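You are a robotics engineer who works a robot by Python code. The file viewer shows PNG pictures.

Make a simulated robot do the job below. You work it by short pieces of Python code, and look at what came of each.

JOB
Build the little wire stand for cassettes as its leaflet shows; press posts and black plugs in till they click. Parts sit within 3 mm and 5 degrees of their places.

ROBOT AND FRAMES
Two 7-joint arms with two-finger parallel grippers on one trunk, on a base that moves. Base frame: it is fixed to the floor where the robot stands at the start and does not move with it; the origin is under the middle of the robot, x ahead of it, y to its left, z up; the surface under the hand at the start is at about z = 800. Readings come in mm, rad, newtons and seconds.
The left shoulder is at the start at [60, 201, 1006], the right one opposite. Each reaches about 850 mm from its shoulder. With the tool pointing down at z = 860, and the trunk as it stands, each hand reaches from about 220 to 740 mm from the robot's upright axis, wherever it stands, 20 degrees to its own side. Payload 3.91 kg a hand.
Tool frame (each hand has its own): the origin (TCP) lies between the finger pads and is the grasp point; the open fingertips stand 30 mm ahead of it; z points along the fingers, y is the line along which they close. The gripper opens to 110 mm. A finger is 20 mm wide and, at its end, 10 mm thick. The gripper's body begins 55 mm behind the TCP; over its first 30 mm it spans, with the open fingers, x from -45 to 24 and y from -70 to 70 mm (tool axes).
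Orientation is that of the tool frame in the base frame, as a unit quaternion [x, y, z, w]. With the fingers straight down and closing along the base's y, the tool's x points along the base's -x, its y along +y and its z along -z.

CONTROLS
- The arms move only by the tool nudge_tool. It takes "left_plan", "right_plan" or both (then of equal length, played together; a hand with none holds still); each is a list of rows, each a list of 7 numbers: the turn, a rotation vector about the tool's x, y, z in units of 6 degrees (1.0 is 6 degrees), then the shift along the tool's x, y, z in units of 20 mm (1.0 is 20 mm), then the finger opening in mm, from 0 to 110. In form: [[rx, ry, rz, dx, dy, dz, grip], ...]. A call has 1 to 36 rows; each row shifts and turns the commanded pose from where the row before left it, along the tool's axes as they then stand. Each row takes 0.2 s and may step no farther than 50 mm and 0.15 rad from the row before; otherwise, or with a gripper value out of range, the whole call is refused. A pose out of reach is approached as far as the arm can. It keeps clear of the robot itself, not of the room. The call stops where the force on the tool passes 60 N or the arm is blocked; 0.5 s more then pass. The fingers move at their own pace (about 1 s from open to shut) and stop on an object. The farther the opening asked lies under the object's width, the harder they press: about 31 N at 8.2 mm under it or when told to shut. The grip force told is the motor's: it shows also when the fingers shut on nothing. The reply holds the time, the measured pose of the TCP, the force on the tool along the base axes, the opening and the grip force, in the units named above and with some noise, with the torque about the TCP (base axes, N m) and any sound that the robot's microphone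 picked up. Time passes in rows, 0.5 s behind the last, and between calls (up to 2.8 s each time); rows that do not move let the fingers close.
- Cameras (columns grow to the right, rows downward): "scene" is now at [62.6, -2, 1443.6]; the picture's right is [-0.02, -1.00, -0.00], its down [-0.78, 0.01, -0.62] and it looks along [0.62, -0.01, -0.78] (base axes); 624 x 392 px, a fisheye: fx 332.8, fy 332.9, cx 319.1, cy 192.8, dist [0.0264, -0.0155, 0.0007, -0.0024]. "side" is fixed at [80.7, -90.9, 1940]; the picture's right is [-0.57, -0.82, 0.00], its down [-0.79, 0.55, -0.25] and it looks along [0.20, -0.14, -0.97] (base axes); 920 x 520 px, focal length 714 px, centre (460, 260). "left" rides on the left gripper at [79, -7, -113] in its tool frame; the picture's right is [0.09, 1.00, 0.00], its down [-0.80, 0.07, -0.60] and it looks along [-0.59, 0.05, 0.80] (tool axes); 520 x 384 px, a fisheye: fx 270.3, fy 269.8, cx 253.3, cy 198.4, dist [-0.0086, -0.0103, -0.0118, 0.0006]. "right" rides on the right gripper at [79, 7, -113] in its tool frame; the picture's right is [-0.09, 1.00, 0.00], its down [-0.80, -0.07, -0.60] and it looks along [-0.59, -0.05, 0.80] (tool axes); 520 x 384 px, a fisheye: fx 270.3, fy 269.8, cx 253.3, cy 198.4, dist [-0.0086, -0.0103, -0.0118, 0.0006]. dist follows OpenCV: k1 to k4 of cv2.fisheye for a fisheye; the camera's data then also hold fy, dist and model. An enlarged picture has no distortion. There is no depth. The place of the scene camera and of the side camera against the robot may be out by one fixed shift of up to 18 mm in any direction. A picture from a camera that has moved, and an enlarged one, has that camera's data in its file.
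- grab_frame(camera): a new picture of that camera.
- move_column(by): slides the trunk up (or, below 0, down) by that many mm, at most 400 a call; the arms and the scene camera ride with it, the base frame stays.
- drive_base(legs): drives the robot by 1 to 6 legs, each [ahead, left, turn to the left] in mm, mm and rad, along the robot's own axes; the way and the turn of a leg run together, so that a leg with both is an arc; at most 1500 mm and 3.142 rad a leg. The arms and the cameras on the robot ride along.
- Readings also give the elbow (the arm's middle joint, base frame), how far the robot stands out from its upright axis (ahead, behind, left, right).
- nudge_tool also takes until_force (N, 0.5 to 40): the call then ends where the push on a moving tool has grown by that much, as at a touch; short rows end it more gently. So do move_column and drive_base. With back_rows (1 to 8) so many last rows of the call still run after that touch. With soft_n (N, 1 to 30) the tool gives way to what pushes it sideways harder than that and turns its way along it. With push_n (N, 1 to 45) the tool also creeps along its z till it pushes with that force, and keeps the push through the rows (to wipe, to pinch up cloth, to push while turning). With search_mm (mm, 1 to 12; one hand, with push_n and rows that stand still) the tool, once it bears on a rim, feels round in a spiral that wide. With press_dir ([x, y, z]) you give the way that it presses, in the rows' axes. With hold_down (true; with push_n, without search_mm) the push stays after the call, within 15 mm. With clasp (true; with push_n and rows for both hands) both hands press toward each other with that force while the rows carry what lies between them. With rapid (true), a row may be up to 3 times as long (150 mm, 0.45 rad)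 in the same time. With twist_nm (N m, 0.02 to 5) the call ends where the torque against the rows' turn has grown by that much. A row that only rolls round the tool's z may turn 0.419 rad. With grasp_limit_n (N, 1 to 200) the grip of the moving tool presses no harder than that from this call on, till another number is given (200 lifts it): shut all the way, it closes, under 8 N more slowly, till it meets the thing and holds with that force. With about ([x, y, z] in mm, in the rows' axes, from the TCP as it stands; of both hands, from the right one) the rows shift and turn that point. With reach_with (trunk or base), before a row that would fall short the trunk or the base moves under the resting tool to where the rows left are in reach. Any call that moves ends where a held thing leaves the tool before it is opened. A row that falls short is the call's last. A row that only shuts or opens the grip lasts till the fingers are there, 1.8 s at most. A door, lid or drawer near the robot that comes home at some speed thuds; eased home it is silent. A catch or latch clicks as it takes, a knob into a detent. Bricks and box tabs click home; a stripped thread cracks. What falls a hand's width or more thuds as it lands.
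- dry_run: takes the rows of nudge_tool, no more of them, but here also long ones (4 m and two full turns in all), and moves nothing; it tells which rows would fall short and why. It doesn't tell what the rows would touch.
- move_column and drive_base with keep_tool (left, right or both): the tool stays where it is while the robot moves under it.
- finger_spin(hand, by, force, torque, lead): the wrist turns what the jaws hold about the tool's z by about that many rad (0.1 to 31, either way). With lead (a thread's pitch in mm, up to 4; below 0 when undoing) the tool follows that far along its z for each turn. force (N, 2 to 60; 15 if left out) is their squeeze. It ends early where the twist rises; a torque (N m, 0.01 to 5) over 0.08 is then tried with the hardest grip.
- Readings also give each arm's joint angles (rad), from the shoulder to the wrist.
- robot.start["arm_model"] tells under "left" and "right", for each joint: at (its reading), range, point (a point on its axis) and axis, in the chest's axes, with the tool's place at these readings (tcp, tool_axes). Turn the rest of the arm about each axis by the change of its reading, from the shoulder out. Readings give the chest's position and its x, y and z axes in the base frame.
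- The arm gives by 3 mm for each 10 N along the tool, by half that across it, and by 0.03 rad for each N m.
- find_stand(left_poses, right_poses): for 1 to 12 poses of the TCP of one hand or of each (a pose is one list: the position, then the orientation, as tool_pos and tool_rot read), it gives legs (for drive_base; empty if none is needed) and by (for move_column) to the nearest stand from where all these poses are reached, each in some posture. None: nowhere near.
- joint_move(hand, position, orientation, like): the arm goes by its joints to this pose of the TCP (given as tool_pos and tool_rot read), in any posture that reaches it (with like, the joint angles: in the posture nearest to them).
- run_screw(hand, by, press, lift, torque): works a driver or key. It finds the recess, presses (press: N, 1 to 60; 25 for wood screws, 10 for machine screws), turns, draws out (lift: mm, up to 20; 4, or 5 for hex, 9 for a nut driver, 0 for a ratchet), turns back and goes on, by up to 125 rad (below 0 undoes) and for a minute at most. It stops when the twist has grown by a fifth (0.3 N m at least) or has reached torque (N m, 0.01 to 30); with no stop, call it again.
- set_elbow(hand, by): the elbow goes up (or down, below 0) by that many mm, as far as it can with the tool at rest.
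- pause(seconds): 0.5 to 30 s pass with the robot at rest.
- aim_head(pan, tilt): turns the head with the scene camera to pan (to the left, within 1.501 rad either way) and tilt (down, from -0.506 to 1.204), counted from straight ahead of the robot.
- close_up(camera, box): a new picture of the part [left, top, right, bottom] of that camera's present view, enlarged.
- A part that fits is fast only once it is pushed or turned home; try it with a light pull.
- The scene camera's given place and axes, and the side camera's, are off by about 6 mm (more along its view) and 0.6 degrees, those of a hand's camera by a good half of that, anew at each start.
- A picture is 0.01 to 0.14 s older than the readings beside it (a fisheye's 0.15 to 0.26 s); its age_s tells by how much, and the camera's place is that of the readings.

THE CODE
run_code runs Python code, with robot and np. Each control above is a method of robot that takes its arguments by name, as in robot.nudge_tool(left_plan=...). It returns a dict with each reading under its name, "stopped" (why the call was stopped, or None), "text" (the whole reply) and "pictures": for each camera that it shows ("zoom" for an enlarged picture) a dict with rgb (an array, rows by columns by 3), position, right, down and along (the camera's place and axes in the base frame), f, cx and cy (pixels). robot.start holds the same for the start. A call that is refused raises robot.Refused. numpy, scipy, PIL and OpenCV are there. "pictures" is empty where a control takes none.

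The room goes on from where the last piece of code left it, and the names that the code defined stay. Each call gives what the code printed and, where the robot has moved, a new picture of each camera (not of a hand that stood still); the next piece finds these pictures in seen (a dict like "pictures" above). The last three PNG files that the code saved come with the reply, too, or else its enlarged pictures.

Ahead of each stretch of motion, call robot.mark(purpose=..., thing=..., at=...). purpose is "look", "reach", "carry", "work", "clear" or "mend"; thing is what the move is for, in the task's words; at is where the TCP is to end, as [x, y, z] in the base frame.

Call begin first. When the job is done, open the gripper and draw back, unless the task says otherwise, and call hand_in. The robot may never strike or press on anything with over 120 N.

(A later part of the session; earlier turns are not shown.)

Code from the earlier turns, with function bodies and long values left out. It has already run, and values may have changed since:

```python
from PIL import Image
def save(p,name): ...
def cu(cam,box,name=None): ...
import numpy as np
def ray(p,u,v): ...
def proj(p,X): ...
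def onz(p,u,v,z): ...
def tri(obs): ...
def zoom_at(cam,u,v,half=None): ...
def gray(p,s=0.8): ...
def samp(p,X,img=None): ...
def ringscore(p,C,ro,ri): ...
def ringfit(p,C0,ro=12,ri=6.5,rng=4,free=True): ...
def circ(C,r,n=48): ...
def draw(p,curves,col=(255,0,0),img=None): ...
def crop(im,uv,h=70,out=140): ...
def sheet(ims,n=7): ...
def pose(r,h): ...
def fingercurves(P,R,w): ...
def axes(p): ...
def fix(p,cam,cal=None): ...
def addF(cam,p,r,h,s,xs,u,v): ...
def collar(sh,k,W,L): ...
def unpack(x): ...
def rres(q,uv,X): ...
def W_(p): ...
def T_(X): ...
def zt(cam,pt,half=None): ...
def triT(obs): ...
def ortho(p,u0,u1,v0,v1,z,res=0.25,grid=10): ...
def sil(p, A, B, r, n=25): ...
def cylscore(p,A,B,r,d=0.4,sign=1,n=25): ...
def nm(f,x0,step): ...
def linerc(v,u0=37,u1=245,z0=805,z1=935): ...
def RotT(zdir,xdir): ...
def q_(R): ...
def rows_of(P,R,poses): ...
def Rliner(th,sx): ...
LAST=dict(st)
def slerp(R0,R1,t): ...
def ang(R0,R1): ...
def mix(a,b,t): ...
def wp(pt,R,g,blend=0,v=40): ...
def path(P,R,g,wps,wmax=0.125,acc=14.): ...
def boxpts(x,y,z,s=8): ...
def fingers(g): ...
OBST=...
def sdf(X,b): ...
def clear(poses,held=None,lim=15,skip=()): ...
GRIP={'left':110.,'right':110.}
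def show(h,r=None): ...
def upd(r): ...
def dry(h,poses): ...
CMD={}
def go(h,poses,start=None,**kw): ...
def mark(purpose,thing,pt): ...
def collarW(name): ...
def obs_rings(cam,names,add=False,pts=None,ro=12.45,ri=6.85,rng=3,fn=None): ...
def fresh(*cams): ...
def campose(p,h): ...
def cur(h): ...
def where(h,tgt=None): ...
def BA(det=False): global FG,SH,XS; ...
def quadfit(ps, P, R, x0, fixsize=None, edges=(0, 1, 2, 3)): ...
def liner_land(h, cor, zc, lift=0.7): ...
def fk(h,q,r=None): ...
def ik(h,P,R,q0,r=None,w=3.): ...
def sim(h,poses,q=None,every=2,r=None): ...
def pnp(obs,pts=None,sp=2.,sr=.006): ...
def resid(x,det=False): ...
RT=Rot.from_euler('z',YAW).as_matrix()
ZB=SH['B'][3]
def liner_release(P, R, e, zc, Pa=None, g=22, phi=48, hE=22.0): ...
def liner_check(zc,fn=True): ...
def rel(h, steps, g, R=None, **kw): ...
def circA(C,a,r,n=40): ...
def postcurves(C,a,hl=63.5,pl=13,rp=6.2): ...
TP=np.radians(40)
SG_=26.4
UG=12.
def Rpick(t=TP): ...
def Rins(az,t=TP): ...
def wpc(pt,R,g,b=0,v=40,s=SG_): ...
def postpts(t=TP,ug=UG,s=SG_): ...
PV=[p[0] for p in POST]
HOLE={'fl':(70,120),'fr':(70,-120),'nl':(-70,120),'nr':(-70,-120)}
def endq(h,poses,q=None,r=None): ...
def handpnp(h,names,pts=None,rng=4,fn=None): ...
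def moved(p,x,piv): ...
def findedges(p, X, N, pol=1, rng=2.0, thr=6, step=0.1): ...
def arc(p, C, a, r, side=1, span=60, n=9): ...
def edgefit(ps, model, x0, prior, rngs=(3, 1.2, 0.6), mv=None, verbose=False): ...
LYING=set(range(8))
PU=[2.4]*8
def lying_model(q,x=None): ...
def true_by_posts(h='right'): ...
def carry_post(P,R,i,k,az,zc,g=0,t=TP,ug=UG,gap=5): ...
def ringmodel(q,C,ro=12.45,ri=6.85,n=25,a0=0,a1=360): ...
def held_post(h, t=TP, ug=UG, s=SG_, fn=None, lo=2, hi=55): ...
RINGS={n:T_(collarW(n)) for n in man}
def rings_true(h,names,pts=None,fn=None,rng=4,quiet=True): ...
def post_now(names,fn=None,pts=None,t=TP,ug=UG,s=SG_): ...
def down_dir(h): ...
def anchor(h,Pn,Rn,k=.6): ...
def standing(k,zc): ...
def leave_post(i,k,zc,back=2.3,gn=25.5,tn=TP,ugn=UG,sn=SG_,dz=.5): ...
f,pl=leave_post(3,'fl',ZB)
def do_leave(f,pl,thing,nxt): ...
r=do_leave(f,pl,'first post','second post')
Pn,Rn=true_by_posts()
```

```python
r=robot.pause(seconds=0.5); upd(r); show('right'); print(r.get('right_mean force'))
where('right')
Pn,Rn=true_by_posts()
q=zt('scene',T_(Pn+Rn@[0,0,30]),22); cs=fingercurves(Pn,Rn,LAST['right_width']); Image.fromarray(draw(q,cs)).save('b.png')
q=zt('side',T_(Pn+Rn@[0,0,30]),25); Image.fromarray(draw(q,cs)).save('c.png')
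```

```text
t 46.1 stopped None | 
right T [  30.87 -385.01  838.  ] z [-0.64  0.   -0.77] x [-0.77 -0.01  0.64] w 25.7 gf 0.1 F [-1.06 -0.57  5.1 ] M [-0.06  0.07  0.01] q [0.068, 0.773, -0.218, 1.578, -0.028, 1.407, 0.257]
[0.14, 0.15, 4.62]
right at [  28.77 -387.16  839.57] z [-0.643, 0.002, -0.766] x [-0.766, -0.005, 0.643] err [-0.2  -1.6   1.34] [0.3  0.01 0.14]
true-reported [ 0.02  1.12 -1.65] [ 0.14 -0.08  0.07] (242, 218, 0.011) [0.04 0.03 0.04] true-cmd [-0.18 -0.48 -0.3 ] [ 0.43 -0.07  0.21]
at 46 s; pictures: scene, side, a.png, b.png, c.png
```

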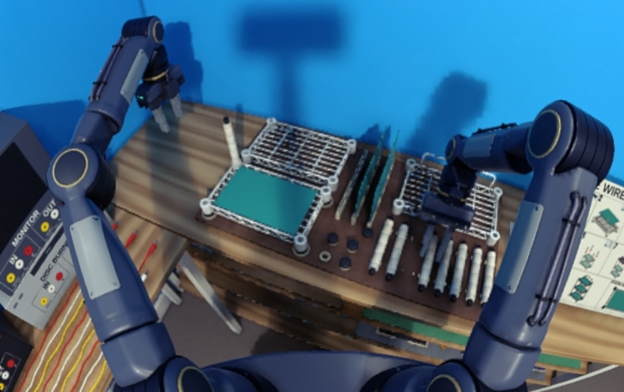

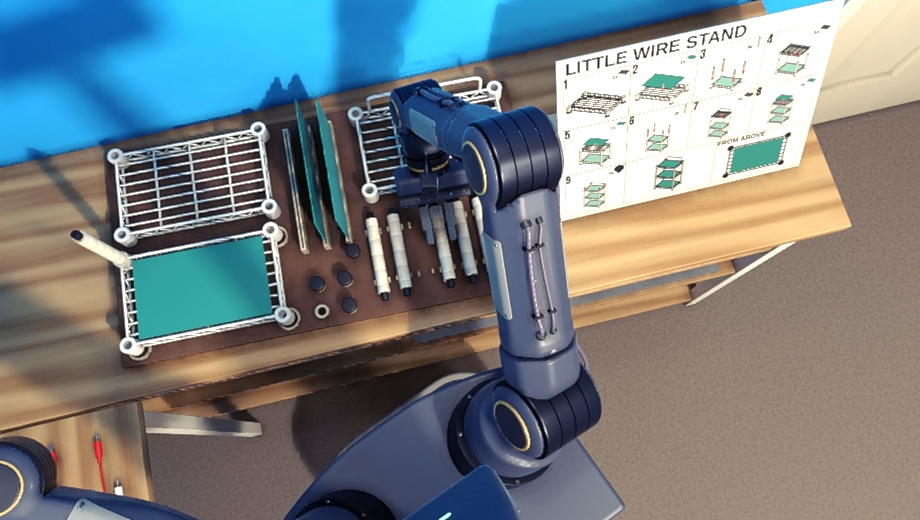

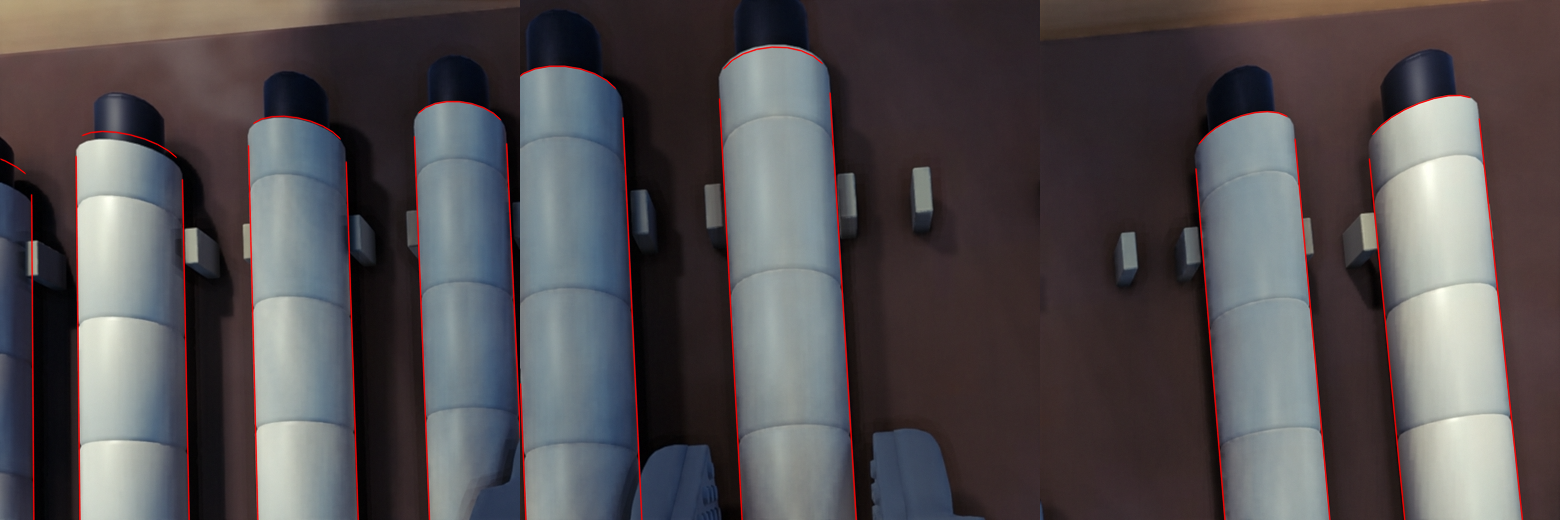

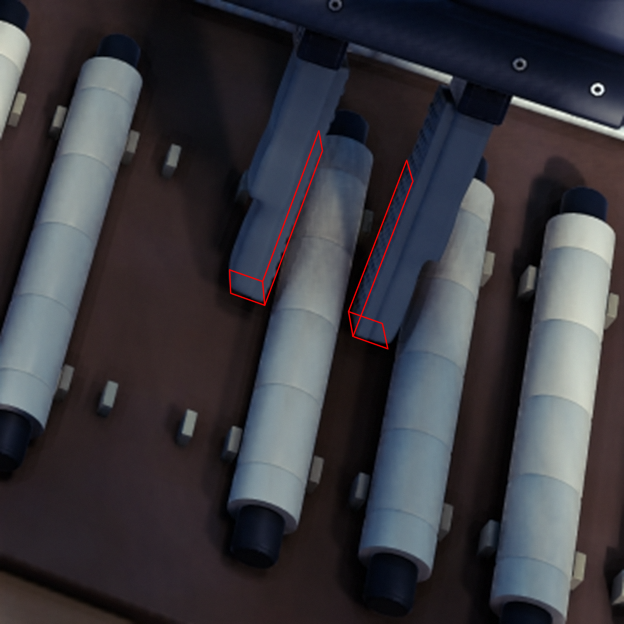

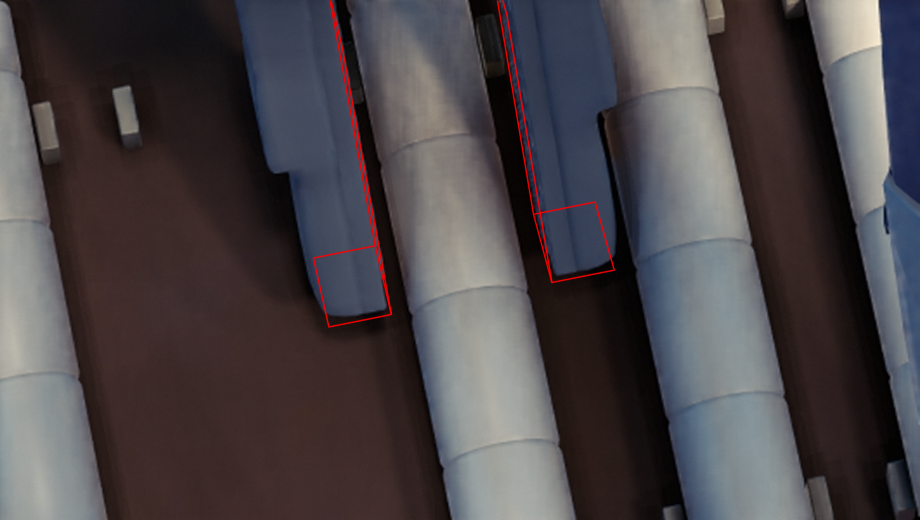

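```python
OBST['bench']=((-150,400),(-1100,600),(700,808))
def setshelf(name,du,dv,yaw=0,z=None):
    for k,(a,b) in HOLE0.items():
        RINGS[name+'_'+k]=np.array([du+a-np.radians(yaw)*b,dv+b+np.radians(yaw)*a,z or ZB]); HOLE[k]=tuple(RINGS[name+'_'+k][:2])
HOLE0=dict(HOLE); setshelf('B',.65,.7)
def still(ps,n=2): return ps+[ps[-1]]*n
def grab_carry(i,k,az,zc,Pn,Rn,thing,extra=0.,t=TP,ug=UG,s=SG_,dz=1.2,pathf=None):
    w=wpc([ug,PV[i],817.5+dz],Rpick(t),0,s=s); P0=Pn-[0,0,extra]; R0=slerp(CMD['right'][1],Rn,.7)
    pc=(pathf or carry_post)(w['P'],w['R'],i,k,az,zc,t=t,ug=ug,gap=6)
    c=clear(pc[3:],postpts(t,ug,s),12,skip=('p%d'%i,)); print(len(pc),c)
    if any(v[0]<3 for v in c.values()): raise Exception('tight')
    mark('carry',thing,T_(pc[-1][0]))
    r=go('right',[(w['P'],w['R'],GRIP['right']),(w['P'],w['R'],0)]+still(pc),start=(P0,R0))
    LYING.discard(i); OBST.pop('p%d'%i,None); return r
r=grab_carry(3,'fr',30,ZB,Pn,Rn,'second post',extra=1.2)
Pn,Rn,A,nn=post_now(['B_fr','M_nr','M_nl','B_fl','M_fl','M_fr'])
print('hole',HOLE['fr'])
```

```text
19 {('held', 'B'): (6.4, 15)}
t 51.4 stopped None | right joints allow a turn about the tool's z of: [1.047, -6.283]
 err [ 2.81  0.05 -2.95] [-0.42 -0.3   0.  ]
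right T [  55.64 -128.72  957.1 ] z [ 0.66  0.38 -0.64] x [-0.56 -0.32 -0.77] w 17.5 gf 31.2 F [-0.98 -0.75  0.4 ] M [-0.01  0.03  0.01] q [-0.777, 0.567, -0.288, 2.025, -1.85, 0.433, 2.03]
held [0.51 1.41 0.2 ] [0.26 0.27] (127, 122, 0.007) [0.17 0.33 0.03]
right ['M_nr', 'M_nl', 'M_fl', 'M_fr'] true-reported [-1.53 -0.08  0.59] [ 0.11  0.37 -0.1 ] (161, 155, 0.058) [0.07 0.06 0.07]
shoulder [  72.96 -118.97  865.38] lean deg [0.01 0.05] tip [  72.96 -118.96  852.98]
hole (np.float64(70.65), np.float64(-119.3))
at 51 s; pictures: scene, right, side, a.png
```

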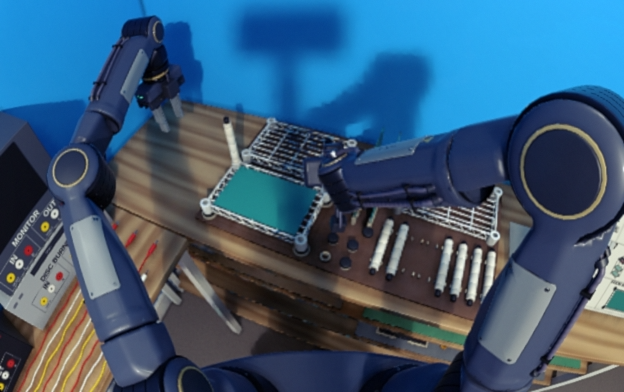

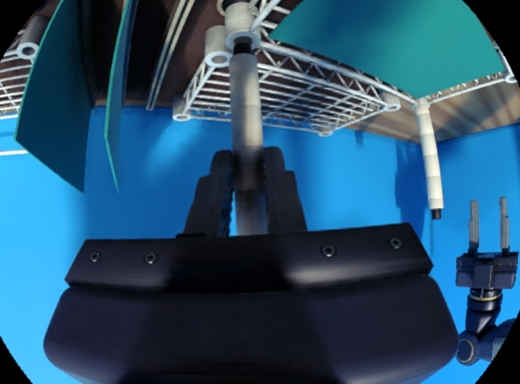

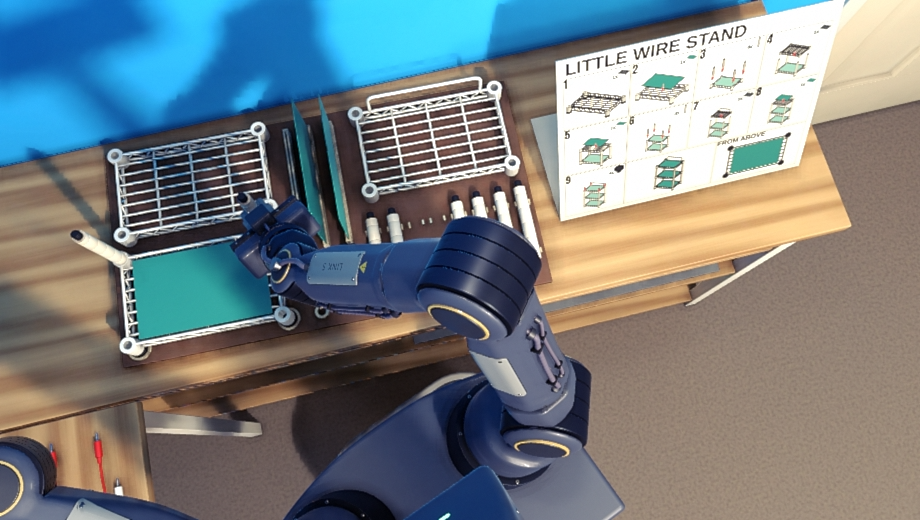

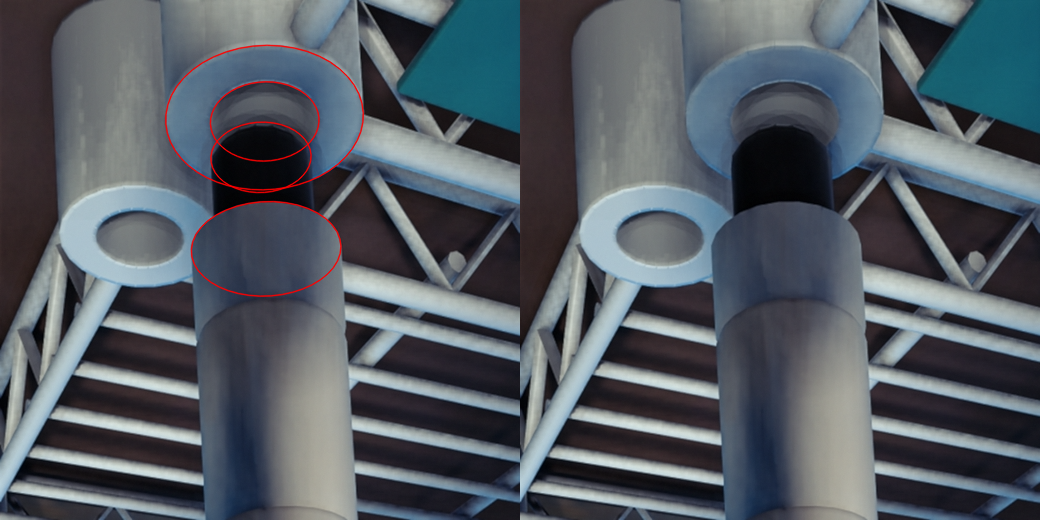

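```python
def insert(k,A,nn,zc,thing,push=20):
    tip=T_(A+12.4*nn); d=np.array([HOLE[k][0]-tip[0],HOLE[k][1]-tip[1],min(0,zc+1.5-tip[2])]); print('corr',d)
    mark('work',thing,T_(CMD['right'][0])+[d[0],d[1],zc-12.4-tip[2]])
    r=rel('right',[[d[0]*.7,d[1]*.7,d[2]*.3],[d[0]*.3,d[1]*.3,d[2]*.7]],0)
    if r['stopped']: return r
    r=rel('right',[[0,0,0]]*3,0,push_n=push,press_dir=down_dir('right'),search_mm=4)
    CMD['right']=pose(LAST,'right'); return r
r=insert('fr',A,nn,ZB,'second post')
```

```text
corr [-2.31 -0.34 -1.54]
t 52.1 stopped None | right joints allow a turn about the tool's z of: [1.047, -6.283]
right T [  52.66 -129.13  957.2 ] z [ 0.67  0.38 -0.64] x [-0.55 -0.32 -0.77] w 17.5 gf 31.3 F [ 0.13 -0.05 -0.5 ] M [0.01 0.01 0.01] q [-0.778, 0.565, -0.283, 2.032, -1.857, 0.44, 2.042]
t 55.1 stopped stopped in row 3 (right hand): it sank and bears again, or is held from two sides; the commanded pose is now the measured one | right joints allow a turn about the tool's z of: [0.873, -6.283] / the right tool went since the first touch: [0.3, -0.5, -1.3] / heard: snap / stopped in row 3 (right hand): it sank and bears again, or is held from two sides; the commanded pose is now the measured one
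right T [  51.81 -129.93  940.4 ] z [ 0.68  0.39 -0.62] x [-0.54 -0.31 -0.78] w 17.5 gf 31.1 F [-2.97 -0.95  1.4 ] M [ 0.08 -0.04  0.06] q [-0.724, 0.604, -0.234, 2.054, -2.033, 0.49, 2.217]
at 55 s; pictures: scene, right, side
```

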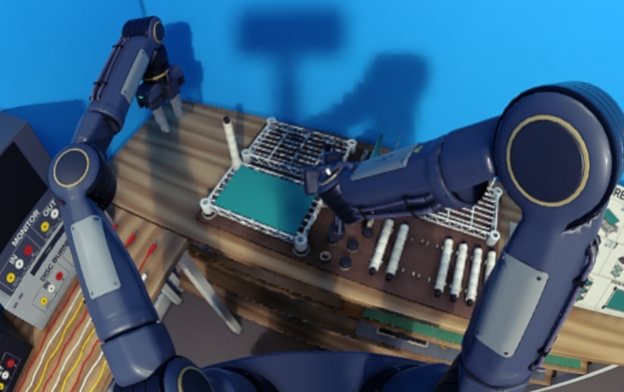

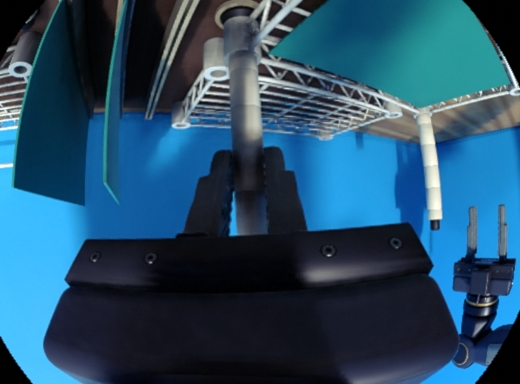

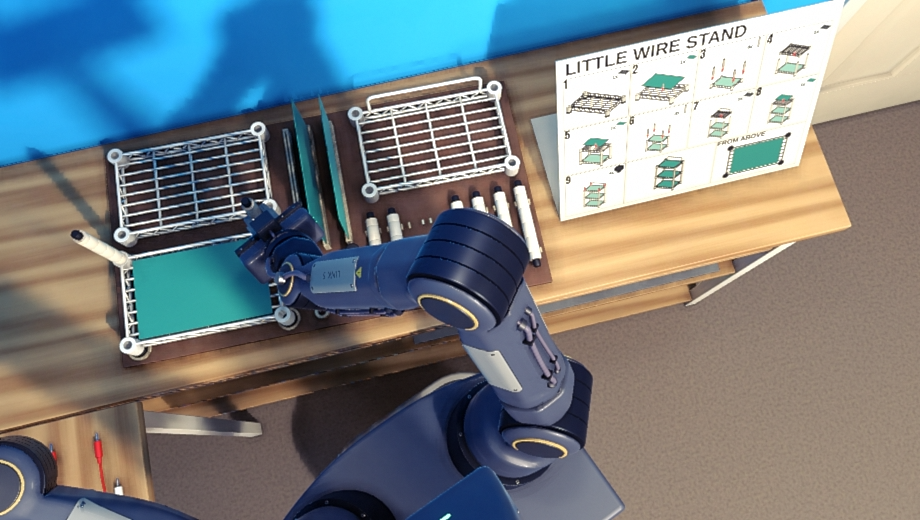

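```python
def pull():
    r=rel('right',[[0,0,1.1]]*2+[[0,0,0]]*2,0); print('mean',np.array(r['right_mean force'])@RT); return r
r=pull()
Pn,Rn,A,nn=post_now(['B_fr','M_nr','M_nl','M_fl','M_fr'])
```

```text
t 56.0 stopped None | right joints allow a turn about the tool's z of: [0.873, -6.283]
right T [  52.26 -128.97  942.3 ] z [ 0.68  0.39 -0.63] x [-0.54 -0.31 -0.78] w 17.5 gf 31.0 F [-0.13  1.58 -3.  ] M [-0.08 -0.06  0.03] q [-0.733, 0.6, -0.239, 2.053, -2.011, 0.487, 2.192]
mean [-0.16  1.36 -2.84]
held [-0.31 -0.96  0.11] [-2.33  0.18] (123, 116, 0.011) [0.21 0.44 0.04]
right ['M_nr', 'M_nl', 'M_fl', 'M_fr'] true-reported [-2.31  0.88  0.35] [-0.02  0.02  0.15] (161, 151, 0.059) [0.07 0.06 0.06]
shoulder [  71.06 -119.17  851.94] lean deg [-0.74 -0.71] tip [  70.9  -119.32  839.54]
at 56 s; pictures: scene, side, a.png
```

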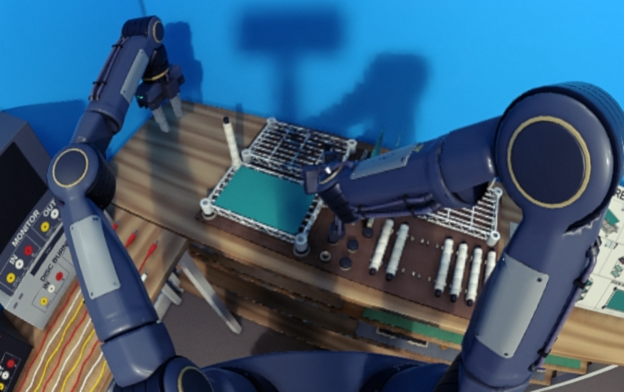

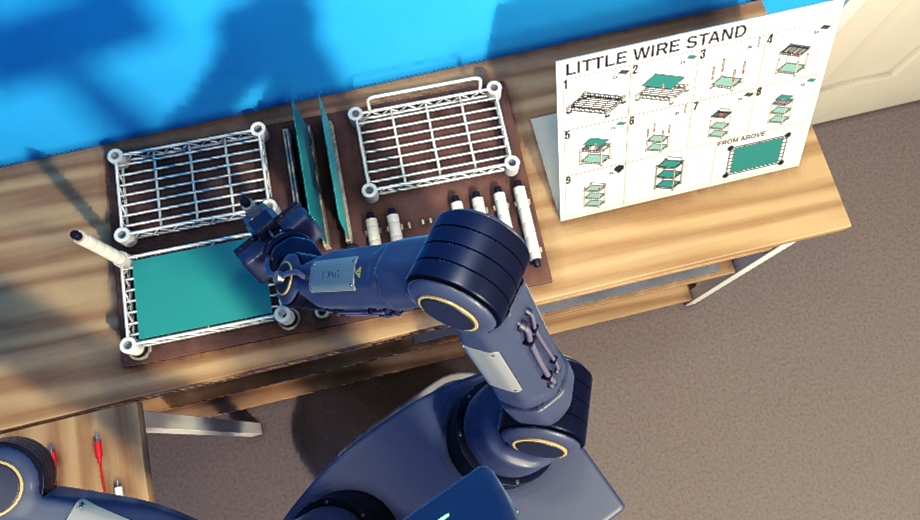

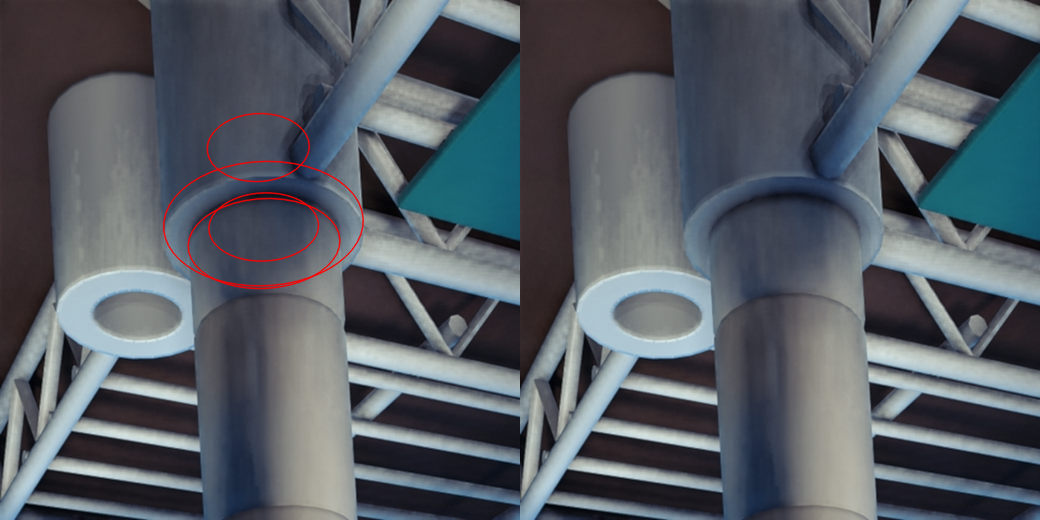

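```python
standing('fr',ZB)
def next_post(i,k,zc,thing,nxt,back=1.8,**kw):
    f,pl=leave_post(i,k,zc,back=back,dz=kw.pop('dz',1.7),**kw); c=clear(pl[1:],lim=12); print(len(pl),c)
    d=dry('right',f+pl); print(d)
    if 'every row' not in d or any(v[0]<(0 if n[1][0] in 'pb' else 4) for n,v in c.items()): raise Exception('check')
    r=do_leave(f,still(pl),thing,nxt)
    return true_by_posts()
Pn,Rn=next_post(4,'fr',ZB,'second post','third post')
fresh()
o=obs_rings('side',['B_nr','B_nl']); o=obs_rings('scene',['B_nr','B_nl'])
```

```text
21 {('fing', 'post_fr_849'): (10.8, 0), ('fing', 'p4'): (3.2, 18), ('fing', 'p5'): (2.7, 19), ('fing', 'bench'): (2.0, 19)}
every row is in reach
t 57.1 stopped None | right joints allow a turn about the tool's z of: [0.873, -6.283]
 err [ 1.01  0.33 -4.06] [-0.44 -0.15 -0.08]
right T [  53.09 -127.1   941.3 ] z [ 0.68  0.39 -0.63] x [-0.54 -0.31 -0.78] w 27.7 gf 0.1 F [-0.38  0.38  0.8 ] M [-0.01  0.02  0.  ] q [-0.73, 0.606, -0.236, 2.051, -2.019, 0.49, 2.203]
t 62.5 stopped None | right joints allow a turn about the tool's z of: [3.84, -4.014]
 err [-1.62 -0.05  0.62] [-0.2   0.08 -0.09]
right T [  28.93 -421.98  839.7 ] z [-0.64  0.   -0.76] x [-0.76  0.    0.64] w 25.4 gf 0.0 F [-0.39 -0.6  -0.4 ] M [ 0.03 -0.03 -0.02] q [0.07, 0.747, -0.318, 1.602, -0.023, 1.407, 0.164]
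true-reported [ 1.13 -0.8  -1.36] [ 0.11  0.06 -0.06] (182, 178, 0.095) [0.05 0.04 0.05] true-cmd [-0.49 -0.85 -0.74] [-0.09  0.14 -0.15]
side B_nr d [0.78 0.19 0.  ] at [ -69.22 -119.81  849.93] 16.7
side B_nl d [0.72 0.15 0.  ] at [-69.28 120.15 849.93] 18.9
scene B_nr d [0.78 0.22 0.  ] at [ -69.22 -119.78  849.93] 14.5
scene B_nl d [ 0.67 -0.    0.  ] at [-69.33 120.   849.93] 15.6
at 63 s; pictures: scene, right, side, a.png
```

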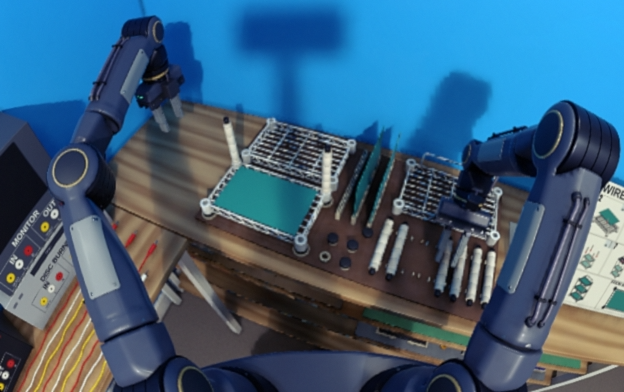

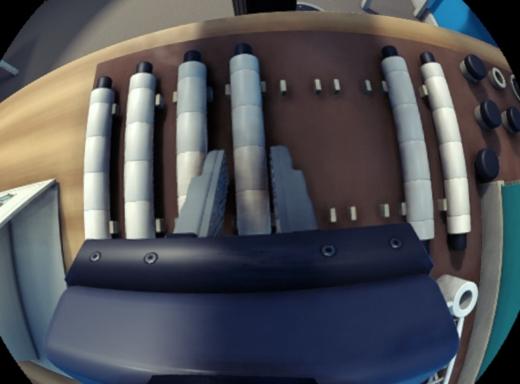

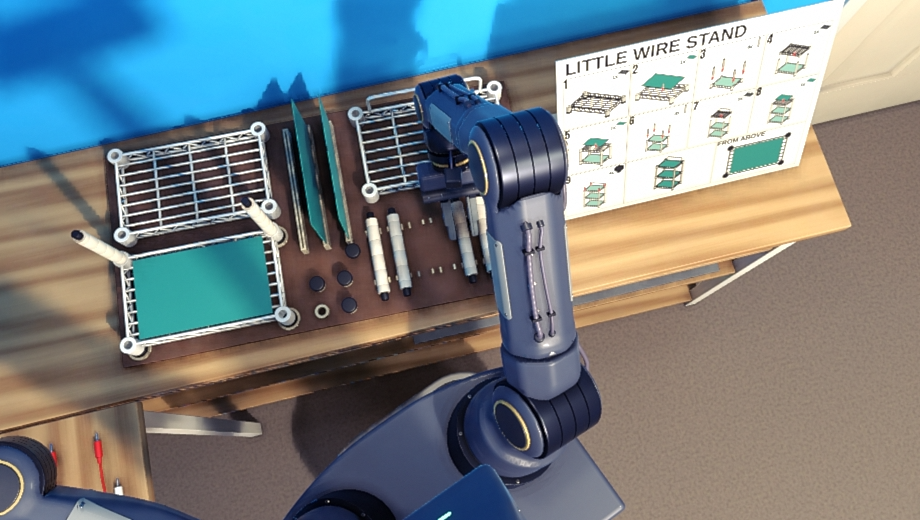

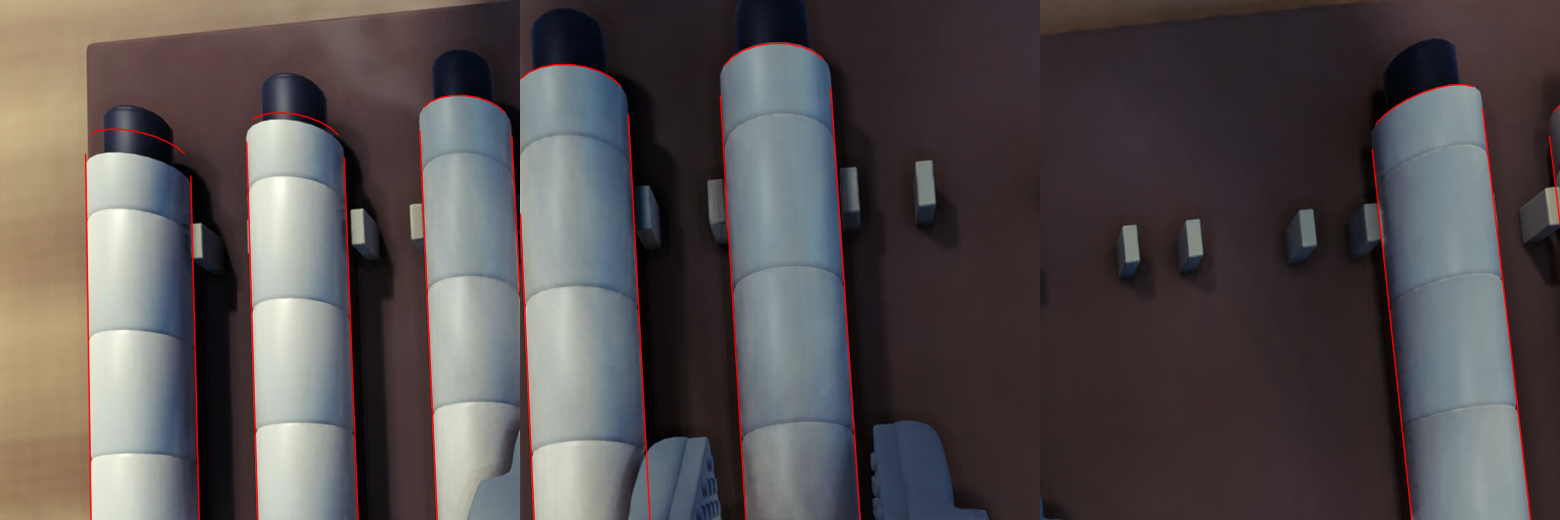

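```python
setshelf('B',.75,.15)
def carry_post(P,R,i,k,az,zc,g=0,t=TP,ug=UG,gap=6,s=SG_):
    Rp,Ri=Rpick(t),Rins(az,t); hu,hv=HOLE[k]; zh=zc+gap+ug+73.9; s2=s+1.3/np.cos(t)
    app={'fl':(-25,-35),'fr':(-40,5),'nl':(-12,-35),'nr':(-15,-30)}[k]; via={'fl':-55,'fr':-55,'nl':-70,'nr':-55}[k]
    return path(P,R,g,[wpc([ug,PV[i],865],Rp,g,25,22,s=s),wpc([via,(PV[i]-200)/2,zh],slerp(Rp,Ri,.5),g,70),wpc([hu+app[0],hv+app[1],zh+25],Ri,g,25),wpc([hu,hv,zh],Ri,g,0,20,s=s2)])
pc=carry_post(Pn,Rn,4,'nl',46,ZB); w2=wpc([*HOLE['nl'],ZB+70],Rins(46),0); d=dry('right',pc+[(w2['P'],w2['R'],0),(w2['P']-55*w2['R'][:,2],w2['R'],0)]); print(d)
if 'every row' in d:
    r=grab_carry(4,'nl',46,ZB,Pn,Rn,'third post')
    Pn,Rn,A,nn=post_now(['B_nl','M_nl','M_fl','M_nr','M_fr'])
    print('hole',HOLE['nl'])
```

```text
every row is in reach
22 {('held', 'B'): (8.5, 18)}
t 68.7 stopped None | right joints allow a turn about the tool's z of: [3.142, -4.538]
 err [ 0.95  0.82 -0.3 ] [-0.33 -0.37 -0.25]
right T [-82.42 107.22 961.4 ] z [ 0.54  0.55 -0.64] x [-0.45 -0.46 -0.77] w 17.7 gf 30.9 F [0.35 0.7  0.3 ] M [-0.03  0.01 -0.01] q [-1.154, 0.995, -0.29, 1.475, -1.115, 0.436, 1.487]
held [1.1  1.77 0.38] [0.11 0.42] (132, 131, 0.002) [0.16 0.29 0.03]
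right ['B_nl', 'M_nl', 'M_fl'] true-reported [-1.54  2.25 -0.99] [0.03 0.05 0.18] (100, 87, 0.059) [0.21 0.25 0.19]
shoulder [-69.28 123.34 868.03] lean deg [0.08 0.08] tip [-69.26 123.36 855.63]
hole (np.float64(-69.25), np.float64(120.15))
at 69 s; pictures: scene, right, side, a.png
```

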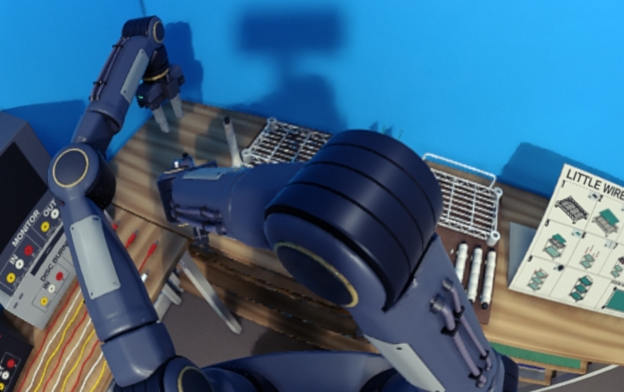

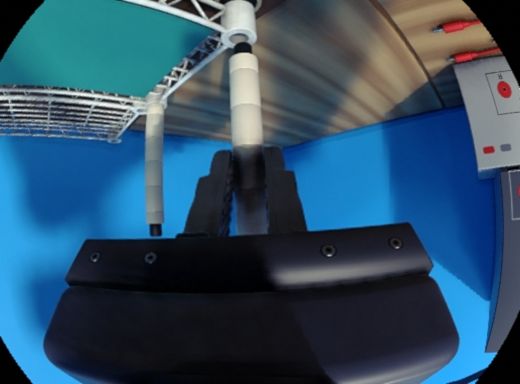

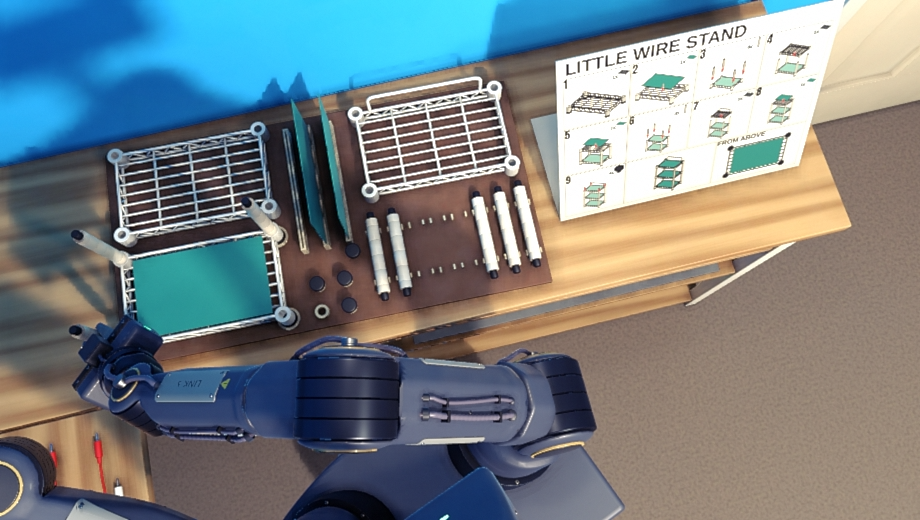

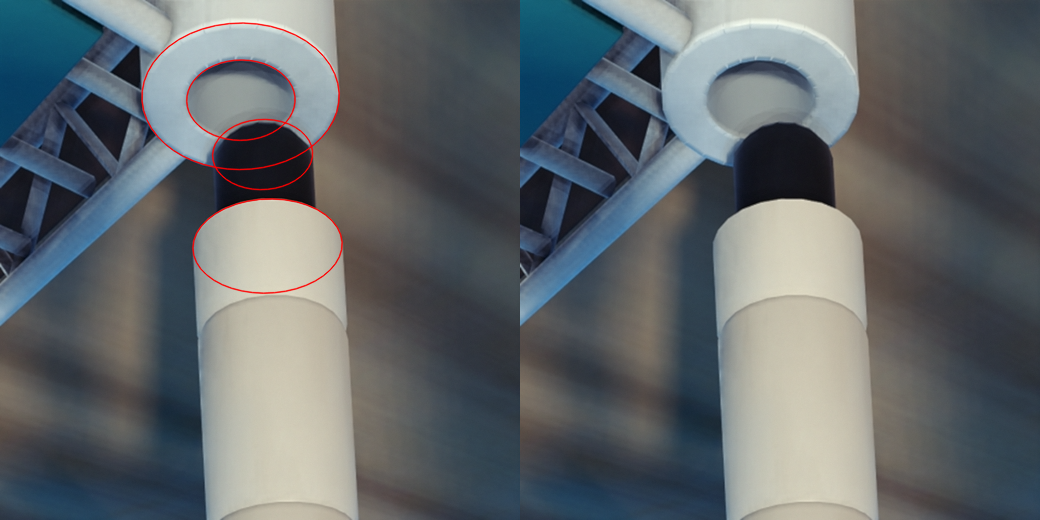

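```python
r=insert('nl',A,nn,ZB,'third post')
if 'snap' in r['text']:
    r=pull()
Pn,Rn,A,nn=post_now(['B_nl','M_nl','M_fl','M_nr','M_fr'])
```

```text
corr [ 0.01 -3.21 -4.2 ]
t 69.4 stopped None | right joints allow a turn about the tool's z of: [3.142, -4.538]
right T [-83.66 102.76 956.8 ] z [ 0.54  0.55 -0.64] x [-0.45 -0.46 -0.77] w 17.7 gf 31.4 F [ 0.63  0.05 -0.5 ] M [-0.03  0.03  0.  ] q [-1.166, 0.997, -0.309, 1.496, -1.131, 0.417, 1.515]
t 74.7 stopped stopped in row 3 (right hand): it sank and bears again, or is held from two sides; the commanded pose is now the measured one | right joints allow a turn about the tool's z of: [3.142, -4.712] / the right tool went since the first touch: [1.6, 2.2, -13.5] / heard: snap / stopped in row 3 (right hand): it sank and bears again, or is held from two sides; the commanded pose is now the measured one
right T [-83.62 105.72 940.7 ] z [ 0.54  0.56 -0.63] x [-0.44 -0.45 -0.78] w 17.7 gf 30.9 F [-0.14 -0.17 -0.8 ] M [ 0.08 -0.17  0.  ] q [-1.215, 1.045, -0.391, 1.51, -1.176, 0.347, 1.625]
t 75.6 stopped None | right joints allow a turn about the tool's z of: [3.142, -4.712]
right T [-82.39 105.38 940.9 ] z [ 0.53  0.56 -0.63] x [-0.44 -0.45 -0.78] w 17.4 gf 30.9 F [ 1.47 -0.89 -2.4 ] M [ 0.04  0.02 -0.01] q [-1.203, 1.038, -0.375, 1.506, -1.168, 0.353, 1.607]
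mean [ 0.71 -0.36 -3.28]
held [ 0.73  0.13 -0.09] [-0.22  0.04] (128, 125, 0.003) [0.17 0.34 0.03]
right ['M_nl', 'M_fl'] true-reported [-1.23  0.66 -0.46] [ 0.02 -0.07  0.02] (63, 62, 0.063) [1.12 0.27 0.61]
shoulder [-67.62 121.58 850.56] lean deg [0.34 0.74] tip [-67.55 121.74 838.16]
at 76 s; pictures: scene, right, side, a.png
```

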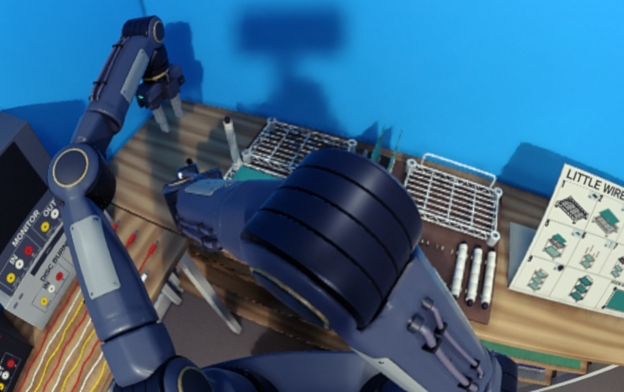

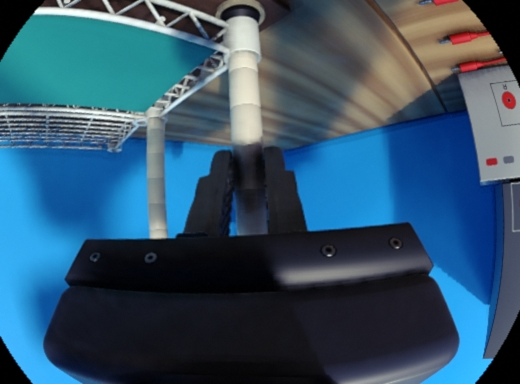

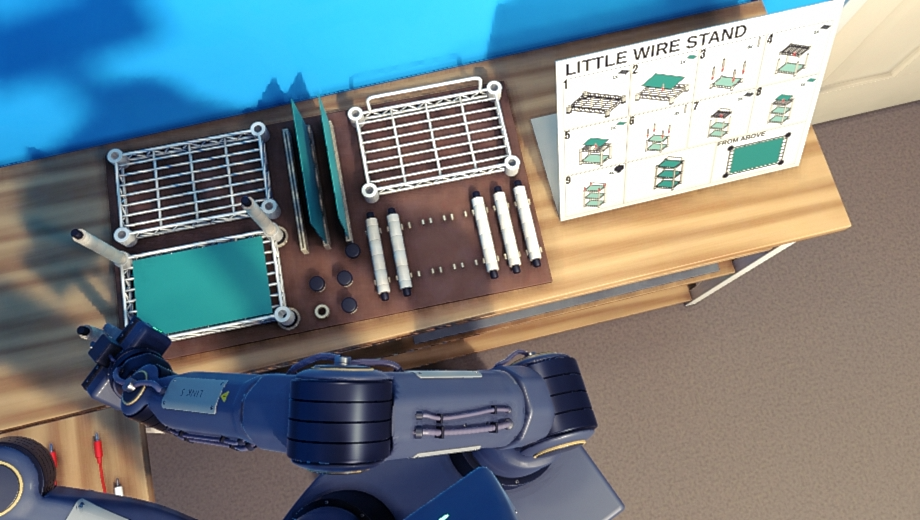

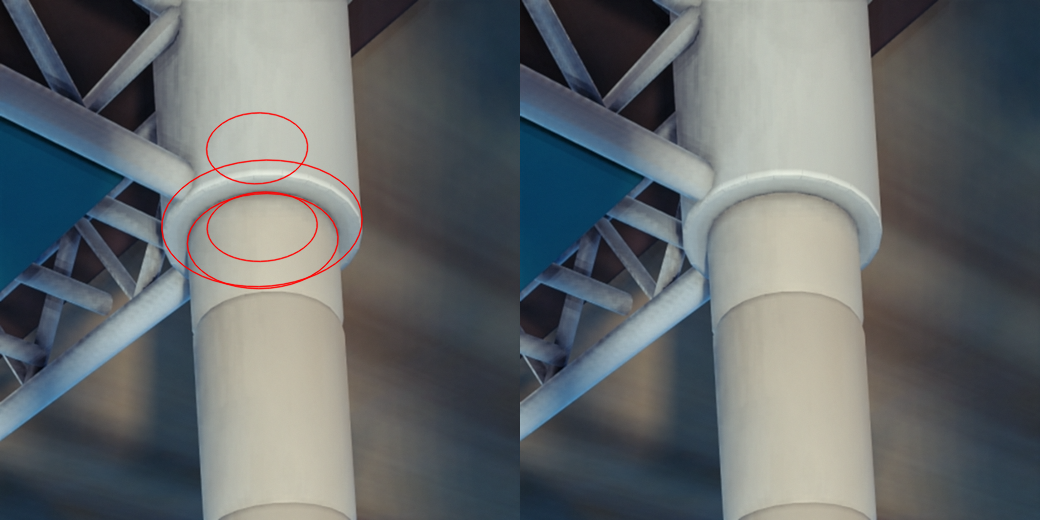

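```python
standing('nl',ZB)
Pn,Rn=next_post(5,'nl',ZB,'third post','fourth post',back=1.5)
fresh()
o=obs_rings('side',['B_nr']); o+=obs_rings('scene',['B_nr'])
```

```text
23 {('fing', 'post_nl_849'): (10.8, 0), ('fing', 'p5'): (3.2, 20), ('fing', 'p6'): (2.7, 21), ('fing', 'bench'): (2.0, 21)}
every row is in reach
t 76.7 stopped None | right joints allow a turn about the tool's z of: [3.142, -4.712]
 err [ 0.29 -0.77 -1.18] [ 0.07 -0.17  0.06]
right T [-82.69 105.58 941.2 ] z [ 0.54  0.56 -0.63] x [-0.44 -0.45 -0.78] w 27.4 gf 0.0 F [0.24 0.21 0.7 ] M [-0.01 -0.02  0.01] q [-1.213, 1.042, -0.389, 1.508, -1.176, 0.347, 1.621]
t 81.8 stopped None | right joints allow a turn about the tool's z of: [3.84, -4.014]
 err [-0.5  -0.68  0.18] [0.31 0.17 0.48]
right T [  29.68 -457.59  839.4 ] z [-0.65  0.   -0.76] x [-0.76 -0.01  0.65] w 25.4 gf 0.1 F [-0.51  1.19  6.7 ] M [-0.07  0.12 -0.01] q [0.12, 0.73, -0.358, 1.606, -0.049, 1.408, 0.077]
true-reported [-1.27  0.72 -1.82] [ 0.16  0.08 -0.16] (109, 107, 0.002) [0.1  0.08 0.16] true-cmd [-1.77  0.04 -1.64] [0.47 0.25 0.32]
side B_nr d [0.25 0.56 0.  ] at [ -69.75 -119.44  849.93] 16.8
scene B_nr d [0.18 0.59 0.  ] at [ -69.82 -119.41  849.93] 14.5
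at 82 s; pictures: scene, right, side, a.png
```

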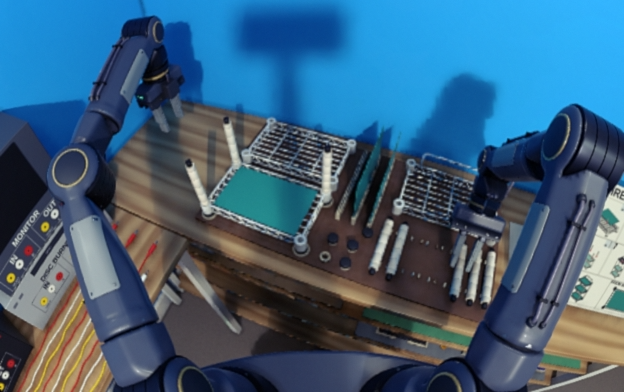

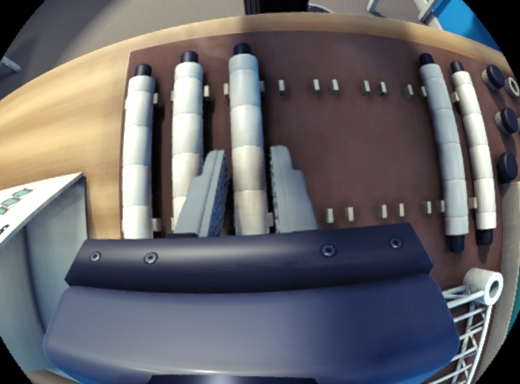

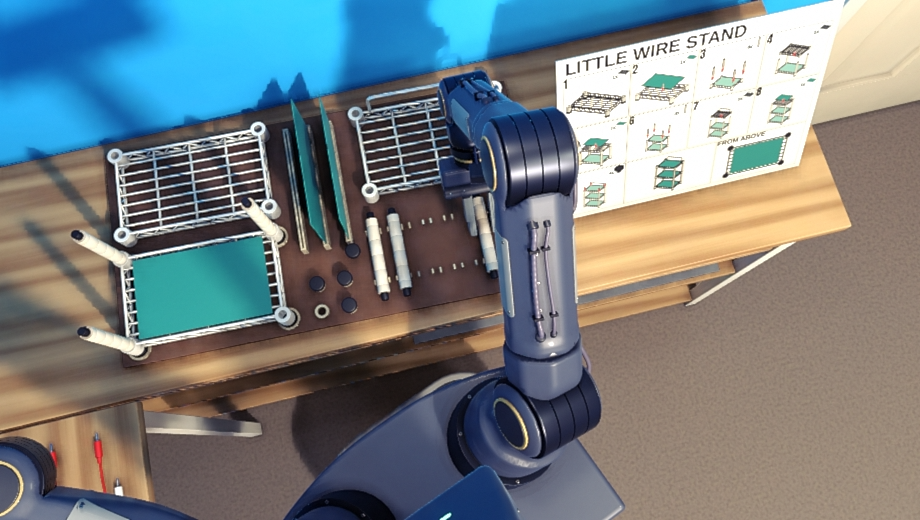

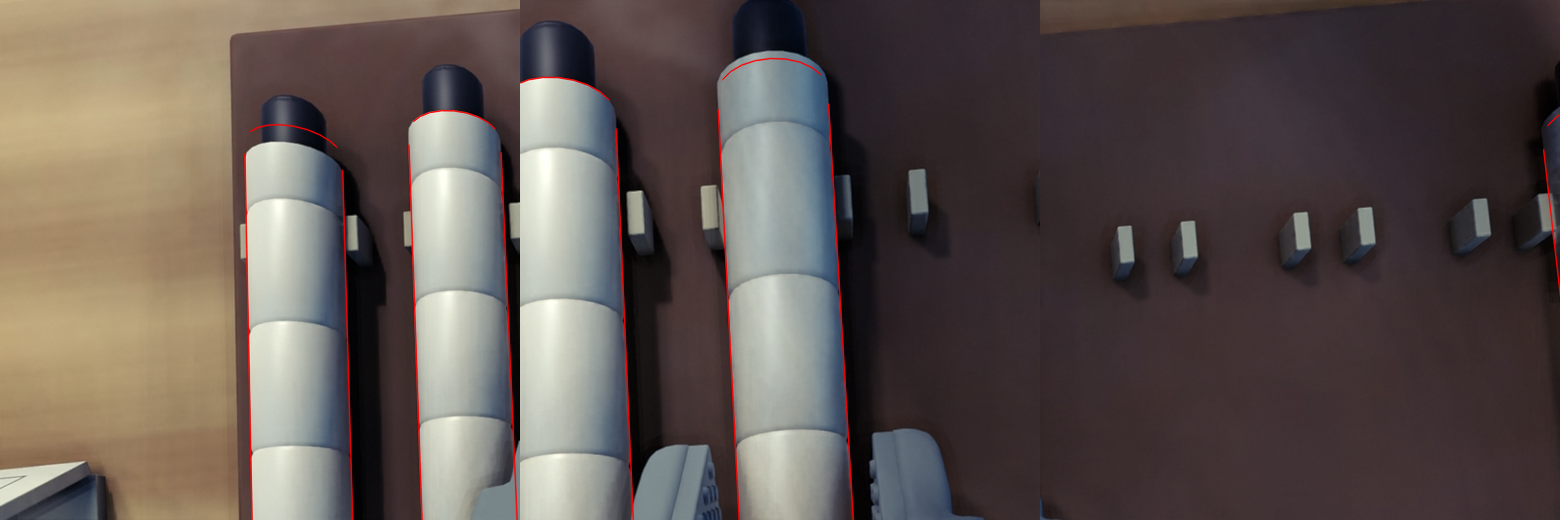

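```python
PU[6]=3.9; PU[7]=7.9
Pn=Pn+RT@[1.5,0,0]
RINGS['B_nr']=np.array([-69.78,-119.43,ZB]); HOLE['nr']=(-69.78,-119.43)
pc=carry_post(Pn,Rn,5,'nr',25,ZB); w2=wpc([*HOLE['nr'],ZB+70],Rins(25),0); d=dry('right',pc+[(w2['P'],w2['R'],0),(w2['P']-55*w2['R'][:,2],w2['R'],0)]); print(d)
if 'every row' in d:
    r=grab_carry(5,'nr',25,ZB,Pn,Rn,'fourth post',extra=1.7)
    Pn,Rn,A,nn=post_now(['B_nr','M_nl','M_fl','M_nr','M_fr','T_nl'])
    print('hole',HOLE['nr'])
```

```text
every row is in reach
18 {('held', 'B'): (8.5, 14)}
t 86.5 stopped None | right joints allow a turn about the tool's z of: [0.698, -5.061]
 err [ 2.01  0.73 -2.8 ] [-0.28  0.07 -0.16]
right T [ -88.18 -128.47  960.  ] z [ 0.69  0.32 -0.65] x [-0.59 -0.27 -0.76] w 17.6 gf 30.5 F [ 1.18  0.29 -0.7 ] M [-0.    0.03 -0.02] q [-0.986, 0.536, -0.005, 2.201, -1.564, 0.841, 2.173]
held [-0.29  1.8  -0.13] [0.17 0.  ] (127, 122, 0.002) [0.16 0.32 0.03]
right ['B_nr', 'M_nl', 'M_fl', 'M_fr', 'T_nl'] true-reported [-1.25  0.03  1.56] [0.08 0.02 0.08] (180, 169, 0.085) [0.05 0.04 0.05]
shoulder [ -68.63 -118.92  869.41] lean deg [ 0.06 -0.13] tip [ -68.62 -118.95  857.01]
hole (-69.78, -119.43)
at 87 s; pictures: scene, right, side, a.png
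```

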